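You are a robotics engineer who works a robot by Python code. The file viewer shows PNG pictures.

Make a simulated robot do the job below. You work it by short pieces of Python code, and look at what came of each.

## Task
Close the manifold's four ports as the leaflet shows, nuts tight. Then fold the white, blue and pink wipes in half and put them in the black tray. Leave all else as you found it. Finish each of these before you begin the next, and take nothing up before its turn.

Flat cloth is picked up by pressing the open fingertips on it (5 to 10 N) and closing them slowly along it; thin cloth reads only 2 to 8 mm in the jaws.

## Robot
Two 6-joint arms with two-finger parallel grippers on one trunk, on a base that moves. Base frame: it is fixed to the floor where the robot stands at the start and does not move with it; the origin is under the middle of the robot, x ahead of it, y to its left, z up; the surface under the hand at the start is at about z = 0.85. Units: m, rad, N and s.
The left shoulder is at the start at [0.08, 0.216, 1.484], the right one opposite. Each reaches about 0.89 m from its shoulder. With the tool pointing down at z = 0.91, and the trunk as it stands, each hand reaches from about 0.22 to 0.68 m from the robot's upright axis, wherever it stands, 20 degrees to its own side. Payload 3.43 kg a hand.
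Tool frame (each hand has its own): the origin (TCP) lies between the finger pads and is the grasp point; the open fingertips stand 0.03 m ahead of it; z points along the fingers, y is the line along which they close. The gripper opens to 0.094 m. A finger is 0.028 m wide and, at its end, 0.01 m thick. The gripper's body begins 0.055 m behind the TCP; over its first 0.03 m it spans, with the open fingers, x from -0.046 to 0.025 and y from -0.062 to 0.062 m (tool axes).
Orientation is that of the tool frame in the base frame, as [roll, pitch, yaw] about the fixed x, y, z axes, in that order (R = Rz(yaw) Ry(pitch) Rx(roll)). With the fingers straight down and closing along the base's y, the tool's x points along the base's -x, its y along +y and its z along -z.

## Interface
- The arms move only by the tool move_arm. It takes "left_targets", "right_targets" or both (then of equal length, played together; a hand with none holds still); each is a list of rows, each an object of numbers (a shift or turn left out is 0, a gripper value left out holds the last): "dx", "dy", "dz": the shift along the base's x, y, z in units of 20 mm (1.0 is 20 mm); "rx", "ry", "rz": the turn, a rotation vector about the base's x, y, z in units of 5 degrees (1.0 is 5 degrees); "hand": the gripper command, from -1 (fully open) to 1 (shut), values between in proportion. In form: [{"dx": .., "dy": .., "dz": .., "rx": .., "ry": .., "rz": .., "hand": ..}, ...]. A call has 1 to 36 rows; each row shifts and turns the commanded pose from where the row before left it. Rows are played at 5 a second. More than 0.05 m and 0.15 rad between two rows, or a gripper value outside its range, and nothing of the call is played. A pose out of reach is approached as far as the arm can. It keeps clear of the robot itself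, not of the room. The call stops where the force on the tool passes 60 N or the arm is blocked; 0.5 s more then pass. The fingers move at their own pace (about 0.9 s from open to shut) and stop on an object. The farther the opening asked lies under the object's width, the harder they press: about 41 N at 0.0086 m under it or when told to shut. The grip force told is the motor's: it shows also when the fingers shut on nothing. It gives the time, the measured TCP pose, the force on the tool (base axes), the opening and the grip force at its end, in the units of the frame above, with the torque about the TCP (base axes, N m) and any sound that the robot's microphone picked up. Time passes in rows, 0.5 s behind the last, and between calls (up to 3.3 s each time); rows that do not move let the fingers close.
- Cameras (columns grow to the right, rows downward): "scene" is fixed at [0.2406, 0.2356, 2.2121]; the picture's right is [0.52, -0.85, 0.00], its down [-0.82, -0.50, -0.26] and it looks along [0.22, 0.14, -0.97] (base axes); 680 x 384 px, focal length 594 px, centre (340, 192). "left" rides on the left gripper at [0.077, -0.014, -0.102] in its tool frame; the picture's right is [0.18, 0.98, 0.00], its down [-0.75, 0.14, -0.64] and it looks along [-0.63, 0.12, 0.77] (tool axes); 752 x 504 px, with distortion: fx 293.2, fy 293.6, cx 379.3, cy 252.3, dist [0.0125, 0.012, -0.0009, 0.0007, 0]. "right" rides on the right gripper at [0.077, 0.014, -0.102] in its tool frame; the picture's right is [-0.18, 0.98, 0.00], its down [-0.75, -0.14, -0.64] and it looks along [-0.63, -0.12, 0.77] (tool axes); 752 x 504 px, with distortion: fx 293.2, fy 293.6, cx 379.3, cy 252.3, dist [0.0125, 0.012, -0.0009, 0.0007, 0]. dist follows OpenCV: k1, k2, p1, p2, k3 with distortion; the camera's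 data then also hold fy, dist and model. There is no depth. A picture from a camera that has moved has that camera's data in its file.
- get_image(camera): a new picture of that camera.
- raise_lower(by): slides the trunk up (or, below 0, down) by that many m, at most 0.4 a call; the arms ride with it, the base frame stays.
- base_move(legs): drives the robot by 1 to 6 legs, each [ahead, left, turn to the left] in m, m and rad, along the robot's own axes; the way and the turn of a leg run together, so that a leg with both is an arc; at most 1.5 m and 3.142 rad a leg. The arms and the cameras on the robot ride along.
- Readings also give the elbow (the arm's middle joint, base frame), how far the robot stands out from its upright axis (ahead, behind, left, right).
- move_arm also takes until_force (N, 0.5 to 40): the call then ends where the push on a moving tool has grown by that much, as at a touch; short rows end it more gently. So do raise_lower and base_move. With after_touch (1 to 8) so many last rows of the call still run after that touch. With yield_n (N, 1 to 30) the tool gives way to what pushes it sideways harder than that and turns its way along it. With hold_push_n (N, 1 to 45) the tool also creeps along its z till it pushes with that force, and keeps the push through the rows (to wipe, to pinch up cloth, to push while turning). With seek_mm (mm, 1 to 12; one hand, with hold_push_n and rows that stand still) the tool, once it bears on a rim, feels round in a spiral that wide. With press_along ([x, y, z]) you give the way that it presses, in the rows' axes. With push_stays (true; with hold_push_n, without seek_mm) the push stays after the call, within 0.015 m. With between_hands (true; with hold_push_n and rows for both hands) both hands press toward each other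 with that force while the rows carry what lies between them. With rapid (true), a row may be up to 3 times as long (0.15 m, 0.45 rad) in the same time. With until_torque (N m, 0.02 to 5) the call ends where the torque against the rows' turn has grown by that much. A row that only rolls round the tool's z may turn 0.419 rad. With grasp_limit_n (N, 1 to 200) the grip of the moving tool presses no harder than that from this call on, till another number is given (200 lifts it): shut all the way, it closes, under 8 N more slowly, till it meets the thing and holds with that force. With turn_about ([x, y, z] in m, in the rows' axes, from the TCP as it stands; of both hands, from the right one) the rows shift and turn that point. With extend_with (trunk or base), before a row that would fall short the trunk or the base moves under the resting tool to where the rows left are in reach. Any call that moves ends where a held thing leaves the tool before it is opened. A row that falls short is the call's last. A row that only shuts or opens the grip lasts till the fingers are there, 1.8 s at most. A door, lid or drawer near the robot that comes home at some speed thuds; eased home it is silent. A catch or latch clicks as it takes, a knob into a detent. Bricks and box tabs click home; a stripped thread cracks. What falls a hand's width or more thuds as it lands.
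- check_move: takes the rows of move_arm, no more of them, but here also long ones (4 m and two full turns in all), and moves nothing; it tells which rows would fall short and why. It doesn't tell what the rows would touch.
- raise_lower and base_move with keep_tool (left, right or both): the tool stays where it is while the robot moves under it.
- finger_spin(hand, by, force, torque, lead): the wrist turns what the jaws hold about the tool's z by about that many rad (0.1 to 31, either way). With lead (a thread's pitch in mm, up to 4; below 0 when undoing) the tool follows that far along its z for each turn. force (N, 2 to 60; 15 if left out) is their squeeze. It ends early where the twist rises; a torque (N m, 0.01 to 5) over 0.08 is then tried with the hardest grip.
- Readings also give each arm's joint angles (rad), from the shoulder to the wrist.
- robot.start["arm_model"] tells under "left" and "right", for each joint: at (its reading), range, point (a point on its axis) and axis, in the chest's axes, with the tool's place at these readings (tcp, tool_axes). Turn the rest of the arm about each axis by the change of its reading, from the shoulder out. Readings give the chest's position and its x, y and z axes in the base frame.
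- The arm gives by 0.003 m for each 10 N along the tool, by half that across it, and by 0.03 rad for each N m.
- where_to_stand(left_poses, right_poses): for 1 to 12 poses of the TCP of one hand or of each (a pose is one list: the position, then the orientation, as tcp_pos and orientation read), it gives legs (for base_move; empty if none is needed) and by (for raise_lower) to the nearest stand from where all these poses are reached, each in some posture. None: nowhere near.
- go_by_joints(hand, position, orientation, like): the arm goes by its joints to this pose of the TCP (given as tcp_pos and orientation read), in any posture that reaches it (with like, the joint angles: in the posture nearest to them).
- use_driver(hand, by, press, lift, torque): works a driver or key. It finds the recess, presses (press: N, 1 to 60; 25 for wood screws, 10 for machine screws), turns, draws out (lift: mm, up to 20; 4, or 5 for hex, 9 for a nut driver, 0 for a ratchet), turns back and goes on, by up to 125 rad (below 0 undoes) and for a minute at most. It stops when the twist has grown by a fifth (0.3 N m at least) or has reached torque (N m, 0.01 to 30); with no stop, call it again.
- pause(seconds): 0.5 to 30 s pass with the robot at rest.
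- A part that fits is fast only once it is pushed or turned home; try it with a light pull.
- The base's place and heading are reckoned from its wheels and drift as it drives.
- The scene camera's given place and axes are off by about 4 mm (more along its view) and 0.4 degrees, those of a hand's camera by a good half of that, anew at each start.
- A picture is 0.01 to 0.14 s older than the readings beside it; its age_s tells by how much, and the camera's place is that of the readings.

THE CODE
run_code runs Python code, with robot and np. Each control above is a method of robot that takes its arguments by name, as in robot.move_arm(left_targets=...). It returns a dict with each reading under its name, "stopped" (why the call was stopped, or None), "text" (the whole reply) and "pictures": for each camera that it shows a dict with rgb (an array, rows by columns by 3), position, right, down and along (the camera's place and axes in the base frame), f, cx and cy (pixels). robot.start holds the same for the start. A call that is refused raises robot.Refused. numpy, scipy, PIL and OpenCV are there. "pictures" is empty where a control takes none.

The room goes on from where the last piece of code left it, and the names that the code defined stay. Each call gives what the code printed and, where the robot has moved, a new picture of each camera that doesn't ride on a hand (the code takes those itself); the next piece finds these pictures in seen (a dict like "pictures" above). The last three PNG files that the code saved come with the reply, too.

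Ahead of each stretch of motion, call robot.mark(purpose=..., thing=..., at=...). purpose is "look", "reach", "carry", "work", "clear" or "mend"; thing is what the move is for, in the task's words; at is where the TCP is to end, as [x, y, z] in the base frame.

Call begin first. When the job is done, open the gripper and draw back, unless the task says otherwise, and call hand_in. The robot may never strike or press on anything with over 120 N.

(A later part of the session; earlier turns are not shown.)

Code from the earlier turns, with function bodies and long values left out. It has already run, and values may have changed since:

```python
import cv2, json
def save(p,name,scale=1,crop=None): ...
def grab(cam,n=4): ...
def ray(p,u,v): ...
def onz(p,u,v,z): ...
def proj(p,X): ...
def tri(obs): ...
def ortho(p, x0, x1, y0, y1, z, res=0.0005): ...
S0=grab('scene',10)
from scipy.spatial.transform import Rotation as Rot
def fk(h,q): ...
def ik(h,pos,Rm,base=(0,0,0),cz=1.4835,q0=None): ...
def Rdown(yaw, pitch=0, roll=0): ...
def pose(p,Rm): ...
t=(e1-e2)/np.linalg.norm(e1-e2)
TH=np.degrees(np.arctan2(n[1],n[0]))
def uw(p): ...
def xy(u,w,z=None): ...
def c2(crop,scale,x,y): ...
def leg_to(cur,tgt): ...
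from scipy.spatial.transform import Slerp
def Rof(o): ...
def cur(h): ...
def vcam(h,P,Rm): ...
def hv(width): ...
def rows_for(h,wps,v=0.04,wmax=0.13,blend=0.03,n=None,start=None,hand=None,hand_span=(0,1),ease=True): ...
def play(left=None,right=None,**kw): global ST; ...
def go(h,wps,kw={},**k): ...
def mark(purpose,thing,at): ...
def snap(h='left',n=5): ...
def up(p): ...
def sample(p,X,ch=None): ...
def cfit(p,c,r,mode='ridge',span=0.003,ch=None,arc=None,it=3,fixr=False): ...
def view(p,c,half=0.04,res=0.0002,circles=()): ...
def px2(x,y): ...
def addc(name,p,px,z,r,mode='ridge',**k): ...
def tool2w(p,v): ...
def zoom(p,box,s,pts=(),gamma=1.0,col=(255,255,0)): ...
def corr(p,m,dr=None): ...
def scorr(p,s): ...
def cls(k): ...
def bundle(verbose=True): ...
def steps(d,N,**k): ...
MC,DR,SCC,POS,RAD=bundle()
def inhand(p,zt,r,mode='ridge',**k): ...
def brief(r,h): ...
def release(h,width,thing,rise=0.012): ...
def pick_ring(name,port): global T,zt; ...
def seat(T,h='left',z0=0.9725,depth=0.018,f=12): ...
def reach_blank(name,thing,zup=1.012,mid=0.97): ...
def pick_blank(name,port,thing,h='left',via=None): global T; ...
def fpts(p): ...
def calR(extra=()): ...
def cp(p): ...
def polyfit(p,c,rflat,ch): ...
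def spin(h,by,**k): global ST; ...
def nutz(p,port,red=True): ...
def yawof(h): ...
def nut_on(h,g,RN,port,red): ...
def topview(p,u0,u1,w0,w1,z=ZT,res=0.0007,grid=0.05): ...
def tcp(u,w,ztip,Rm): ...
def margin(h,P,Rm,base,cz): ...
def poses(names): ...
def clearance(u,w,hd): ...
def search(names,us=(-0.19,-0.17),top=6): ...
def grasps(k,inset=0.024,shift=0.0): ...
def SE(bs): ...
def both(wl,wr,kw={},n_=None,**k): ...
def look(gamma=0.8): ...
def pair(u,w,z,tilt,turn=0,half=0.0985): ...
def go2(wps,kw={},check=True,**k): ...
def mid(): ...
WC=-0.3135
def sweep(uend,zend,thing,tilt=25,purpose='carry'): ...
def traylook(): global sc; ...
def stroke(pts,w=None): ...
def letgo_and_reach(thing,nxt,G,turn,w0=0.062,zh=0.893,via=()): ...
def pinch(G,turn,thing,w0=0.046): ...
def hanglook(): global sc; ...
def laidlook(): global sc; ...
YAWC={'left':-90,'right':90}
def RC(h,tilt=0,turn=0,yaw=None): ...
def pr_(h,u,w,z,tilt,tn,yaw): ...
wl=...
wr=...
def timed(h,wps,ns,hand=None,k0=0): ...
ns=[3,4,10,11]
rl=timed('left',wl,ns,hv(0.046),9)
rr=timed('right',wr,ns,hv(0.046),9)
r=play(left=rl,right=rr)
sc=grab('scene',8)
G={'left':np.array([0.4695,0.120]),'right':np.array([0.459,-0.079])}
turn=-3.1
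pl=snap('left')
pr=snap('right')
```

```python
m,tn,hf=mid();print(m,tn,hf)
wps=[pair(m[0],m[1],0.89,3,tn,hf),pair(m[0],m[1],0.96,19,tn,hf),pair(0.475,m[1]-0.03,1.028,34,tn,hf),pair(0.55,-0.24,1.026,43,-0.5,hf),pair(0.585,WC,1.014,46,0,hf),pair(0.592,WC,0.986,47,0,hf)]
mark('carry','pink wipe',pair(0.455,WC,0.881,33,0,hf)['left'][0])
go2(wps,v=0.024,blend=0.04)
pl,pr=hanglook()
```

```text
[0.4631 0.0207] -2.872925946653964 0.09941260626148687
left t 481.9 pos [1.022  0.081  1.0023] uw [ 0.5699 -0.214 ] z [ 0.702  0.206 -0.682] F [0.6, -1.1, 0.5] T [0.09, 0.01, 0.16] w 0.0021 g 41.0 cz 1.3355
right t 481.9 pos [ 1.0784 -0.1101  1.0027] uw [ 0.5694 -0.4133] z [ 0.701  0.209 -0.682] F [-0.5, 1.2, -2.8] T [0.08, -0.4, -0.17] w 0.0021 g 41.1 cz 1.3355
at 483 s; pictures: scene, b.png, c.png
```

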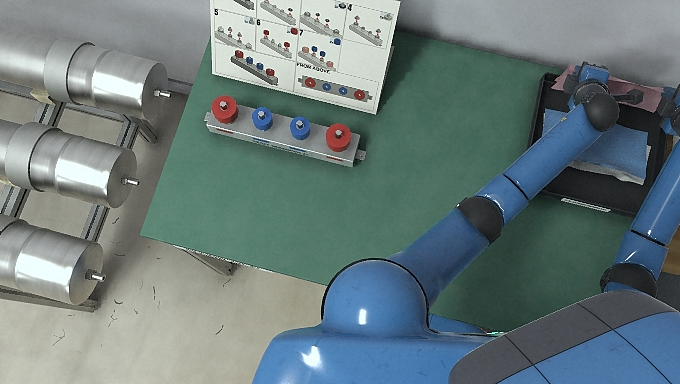

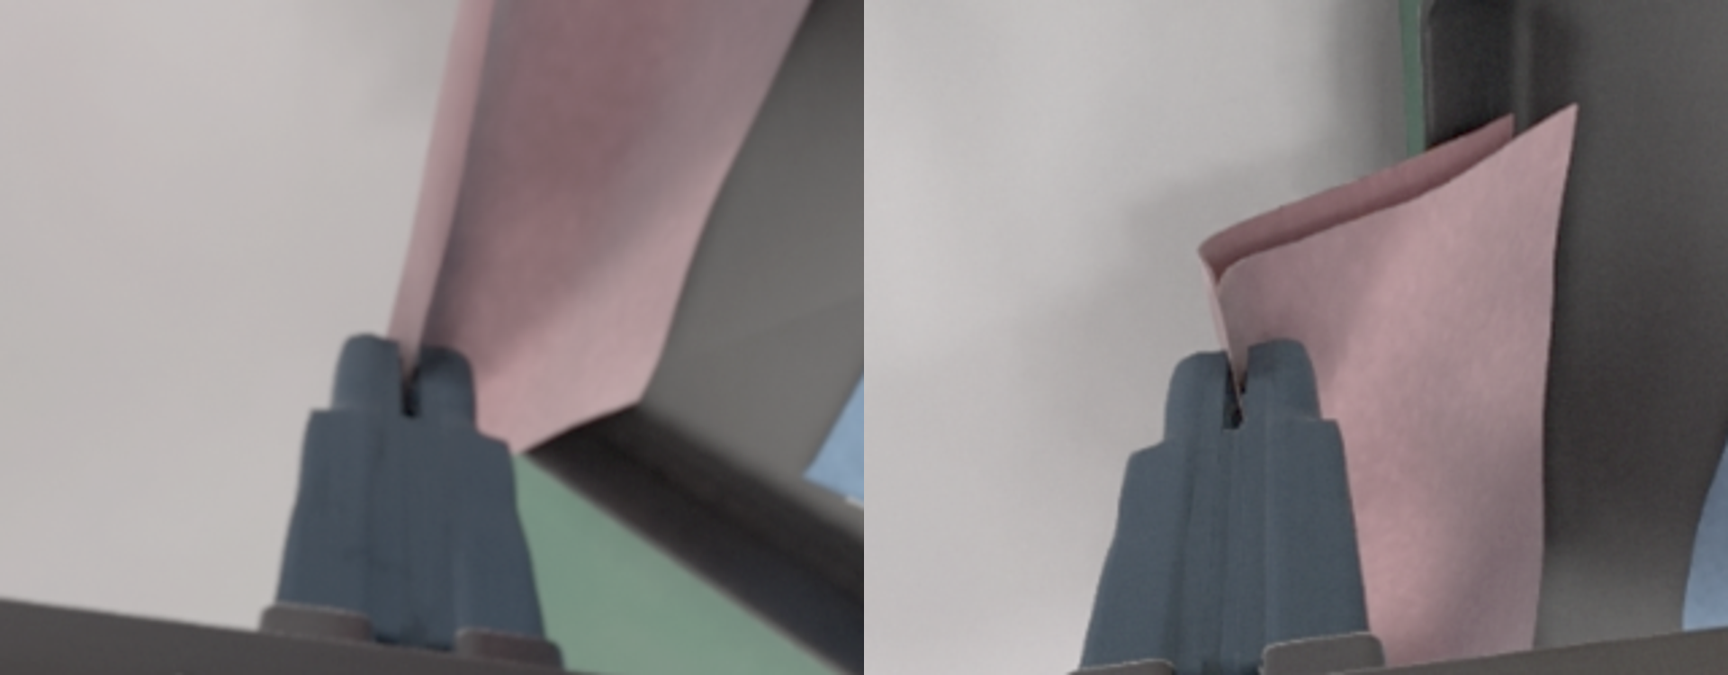

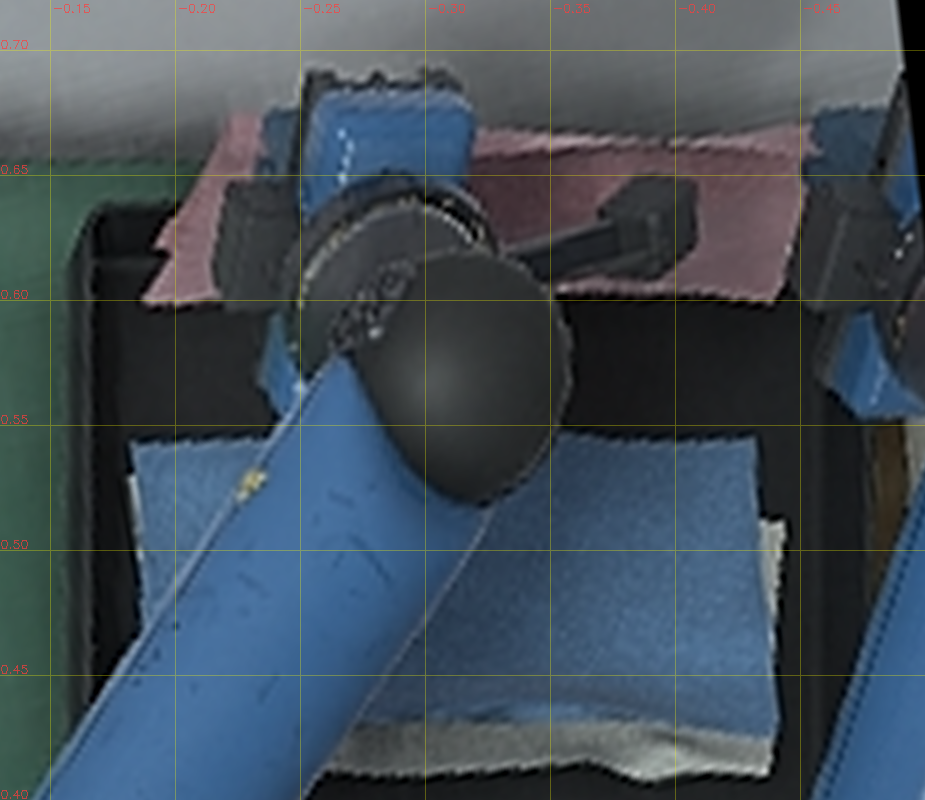

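```python
pts=[(0.564,0.966,46),(0.536,0.949,44),(0.514,0.932,42),(0.496,0.915,40),(0.481,0.900,37),(0.469,0.889,35),(0.460,0.882,34),(0.455,0.880,33)]
play(**stroke(pts))
pl=snap('left');pr=snap('right');sc=grab('scene',6)
save(np.hstack([zoom(x,(170,40,500,330),3,gamma=0.65) for x in (pl,pr)]),'b.png',0.85)
save(topview(scorr(sc,SCC),0.31,0.66,-0.5,-0.13,z=0.857,res=0.0004),'c.png')
```

```text
left t 484.6 pos [0.8945 0.0427 0.9066] uw [ 0.4367 -0.2143] z [ 0.522  0.152 -0.839] F [1.4, -0.9, 0.0] T [0.18, 0.15, 0.1] w 0.0018 g 40.9 cz 1.3355
right t 484.6 pos [ 0.9524 -0.1472  0.9071] uw [ 0.438  -0.4129] z [ 0.521  0.159 -0.839] F [1.7, -0.4, -1.8] T [0.3, -0.1, 0.03] w 0.0021 g 41.0 cz 1.3355
at 485 s; pictures: scene, b.png, c.png
```

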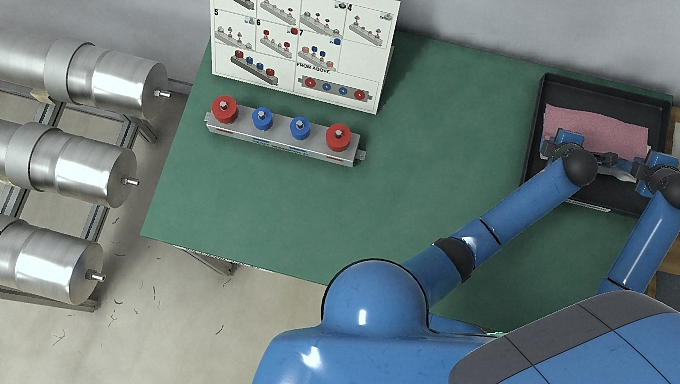

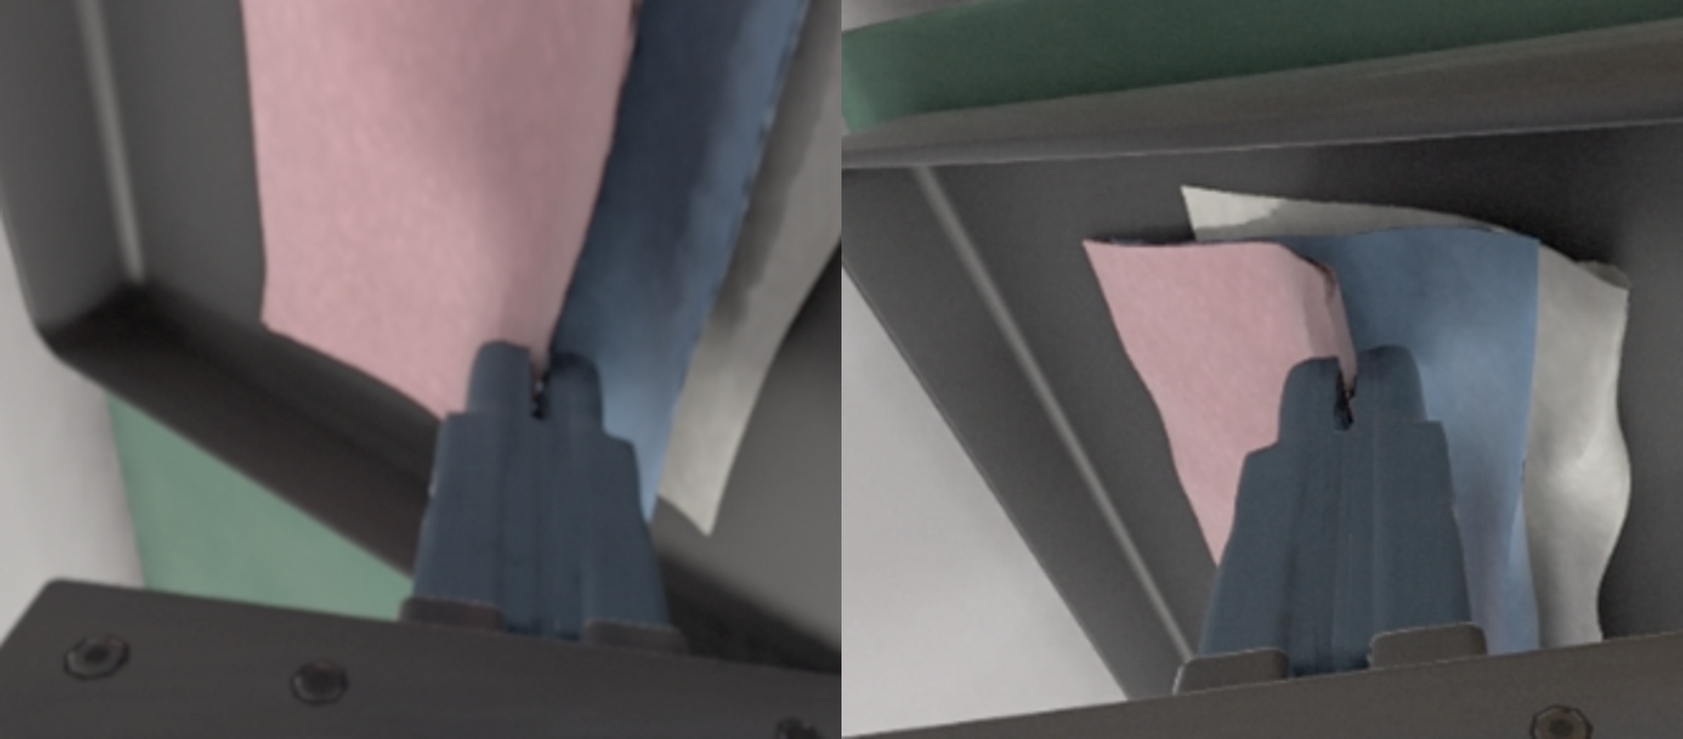

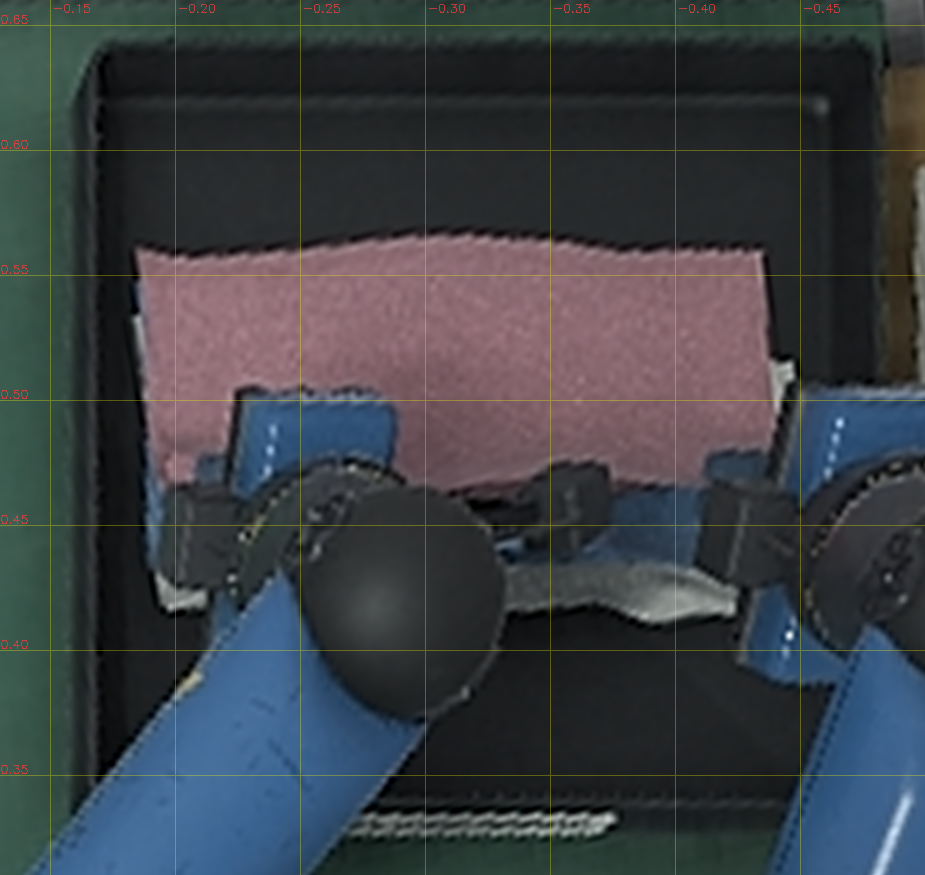

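```python
end=pair(0.27,-0.27,0.985,35,0,0.11)
mark('clear','pink wipe',end['left'][0])
play(left=[{'hand':hv(0.021)}],right=[{'hand':hv(0.021)}])
go2([pair(0.427,WC,0.915,33,0,hf),pair(0.385,WC+0.005,0.96,34,0,hf),end],v=0.028,blend=0.03,hand=-1.0,hand_span=(0.45,1))
pl=snap('left');pr=snap('right');sc=grab('scene',12)
save(topview(scorr(sc,SCC),0.31,0.66,-0.5,-0.13,z=0.857,res=0.0004),'c.png')
save(np.hstack([zoom(x,(0,0,752,400),1,gamma=0.7) for x in (pl,pr)]),'l.png',1.15)
d=np.abs(sc['rgb'].astype(int)-S0['rgb']).max(2)
save(np.hstack([sc['rgb'],cv2.applyColorMap(np.clip(d*3,0,255).astype(np.uint8),cv2.COLORMAP_BONE)]),'d.png',1.25)
```

```text
left t 485.3 pos [0.8949 0.0427 0.907 ] uw [ 0.4371 -0.2144] z [ 0.522  0.152 -0.839] F [1.6, -1.0, -0.3] T [0.28, 0.15, 0.06] w 0.0208 g 0.1 cz 1.3355
right t 485.3 pos [ 0.9527 -0.1472  0.9075] uw [ 0.4383 -0.4129] z [ 0.52   0.158 -0.839] F [2.0, 0.2, -2.1] T [0.2, -0.12, -0.01] w 0.0211 g 0.1 cz 1.3355
left t 488.0 pos [0.7008 0.0427 1.0114] uw [ 0.2511 -0.1591] z [ 0.549  0.165 -0.819] F [1.8, -1.9, -0.7] T [0.31, -0.13, 0.15] w 0.0941 g 0.0 cz 1.3355
right t 488.0 pos [ 0.764  -0.1687  1.0112] uw [ 0.2513 -0.3797] z [ 0.551  0.164 -0.818] F [0.7, 0.6, -3.2] T [0.05, -0.26, -0.05] w 0.0941 g 0.0 cz 1.3355
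at 488 s; pictures: scene, c.png, l.png, d.png
```

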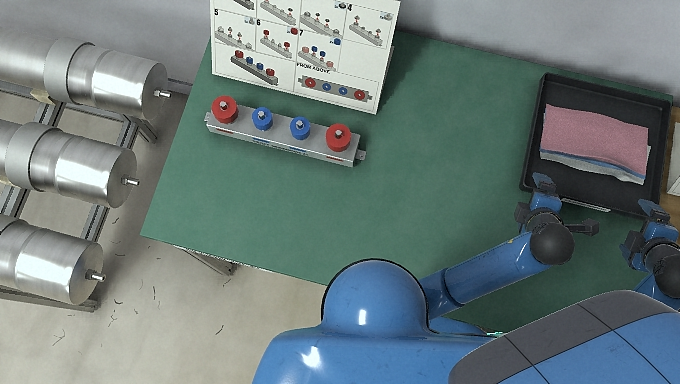

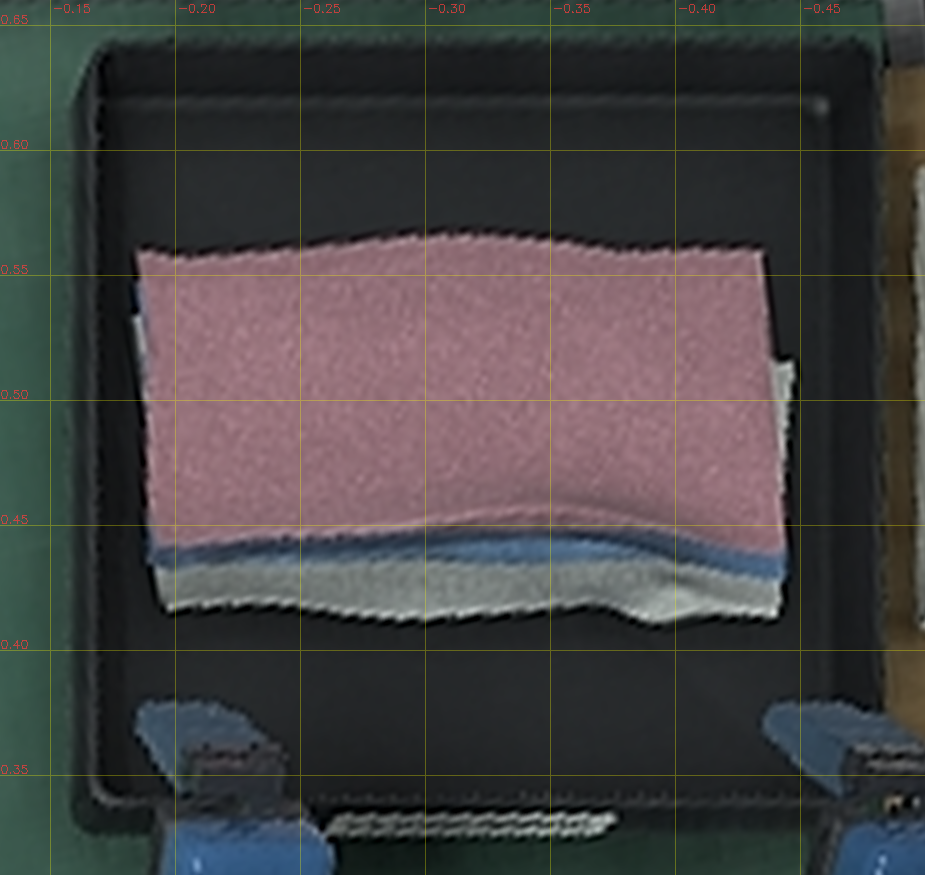

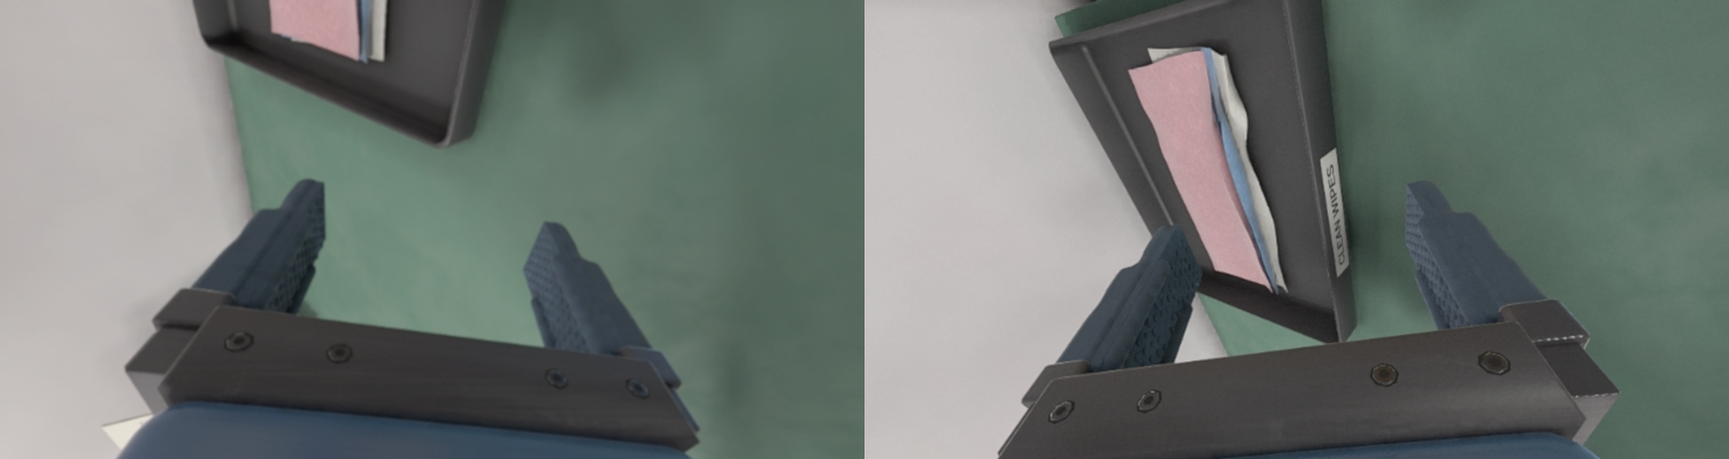

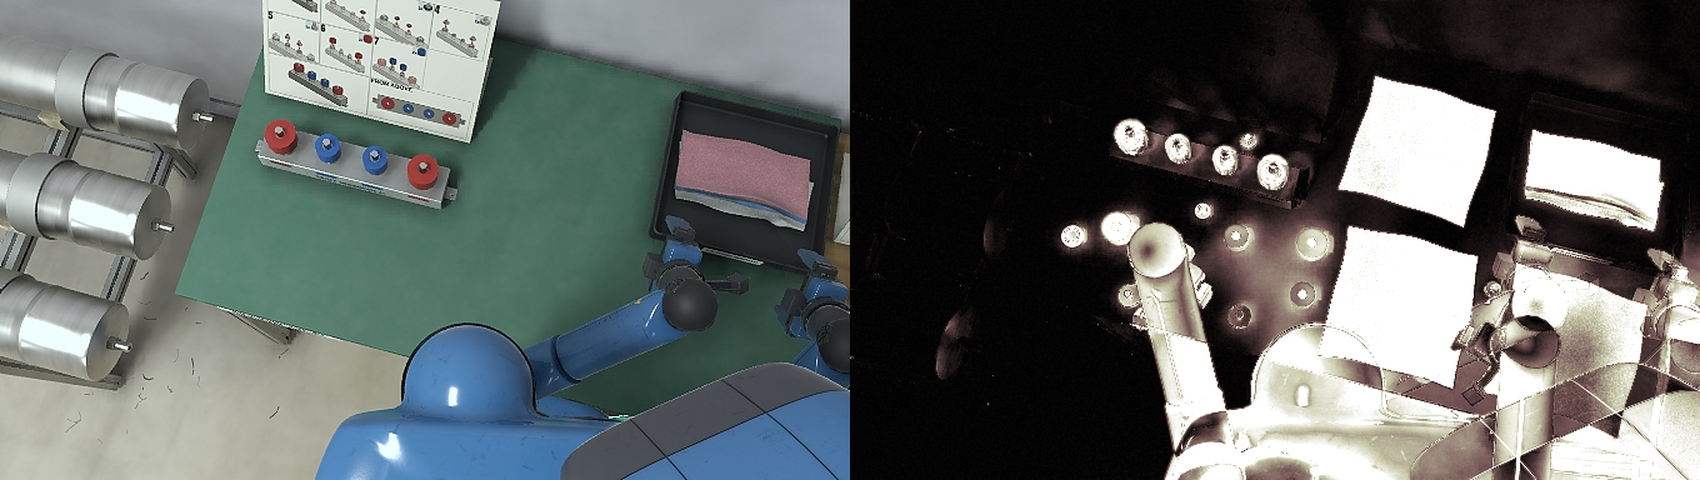

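```python
save(zoom(pr,(190,20,420,290),5,gamma=0.7),'a.png')
print('pink fold, middle',tri([(cp(pr),1224/1.15-752,170/1.15),(scorr(sc,SCC),*proj(scorr(sc,SCC),xy(0.456,-0.335,0.857))[0])]))
```

```text
pink fold, middle (array([ 0.9539, -0.0704,  0.8544]), [0.004848090981361612, 0.004848090981361229])
at 488 s; pictures: a.png
```

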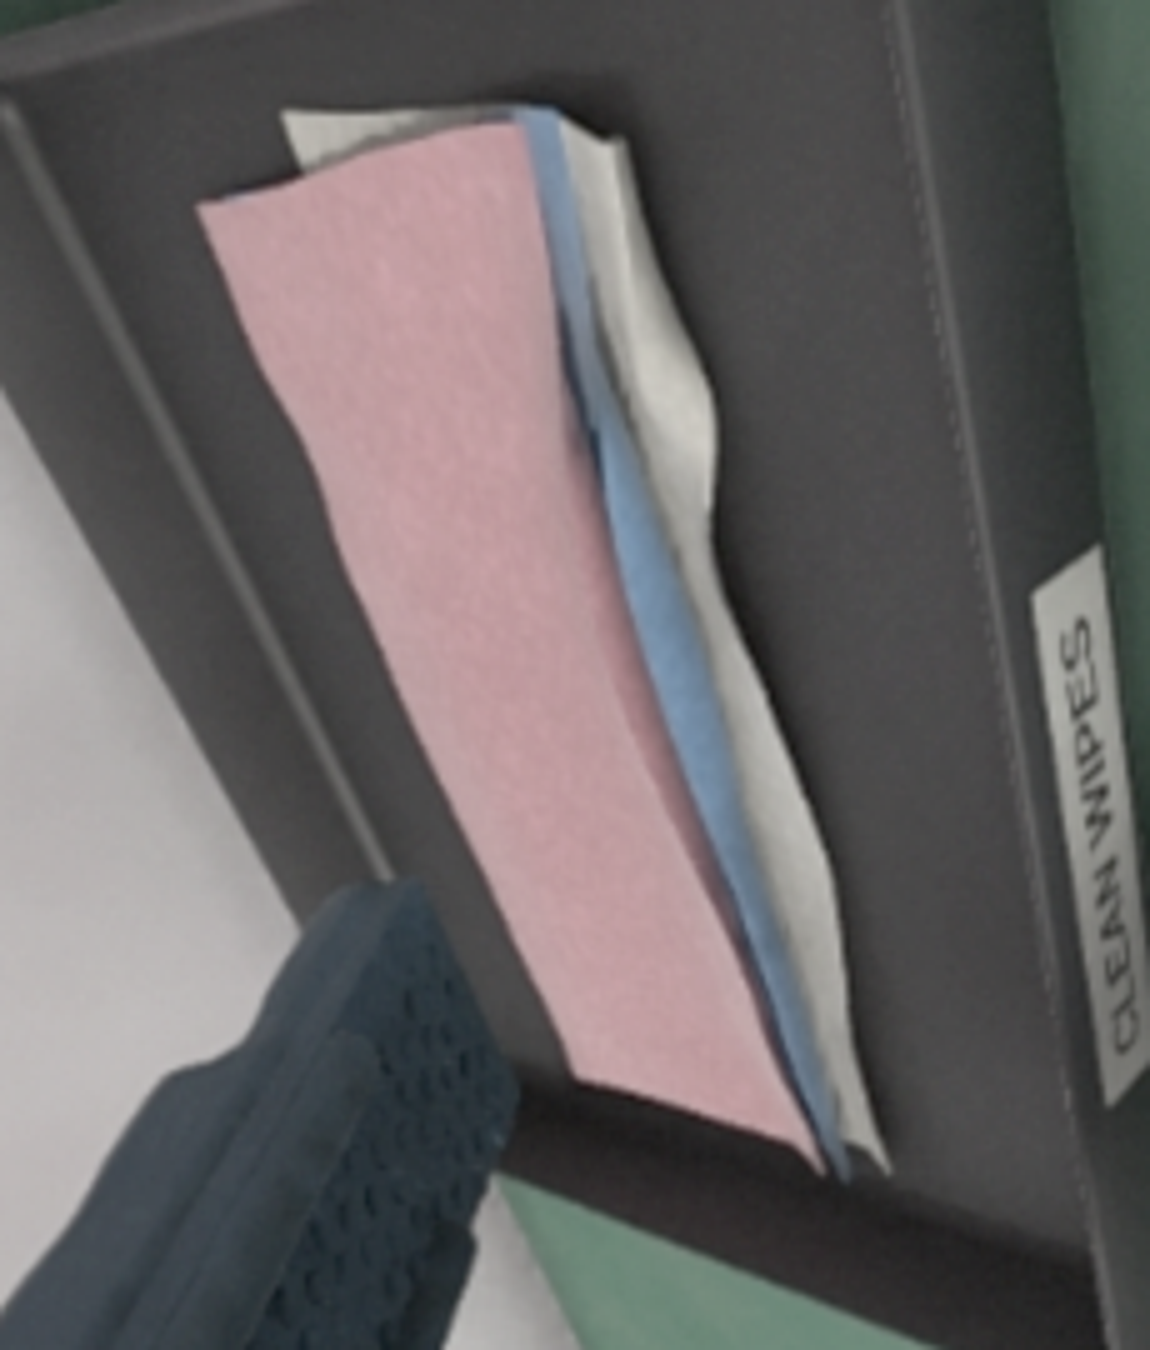

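Request:
hand_in()

```text
Handed in.
```

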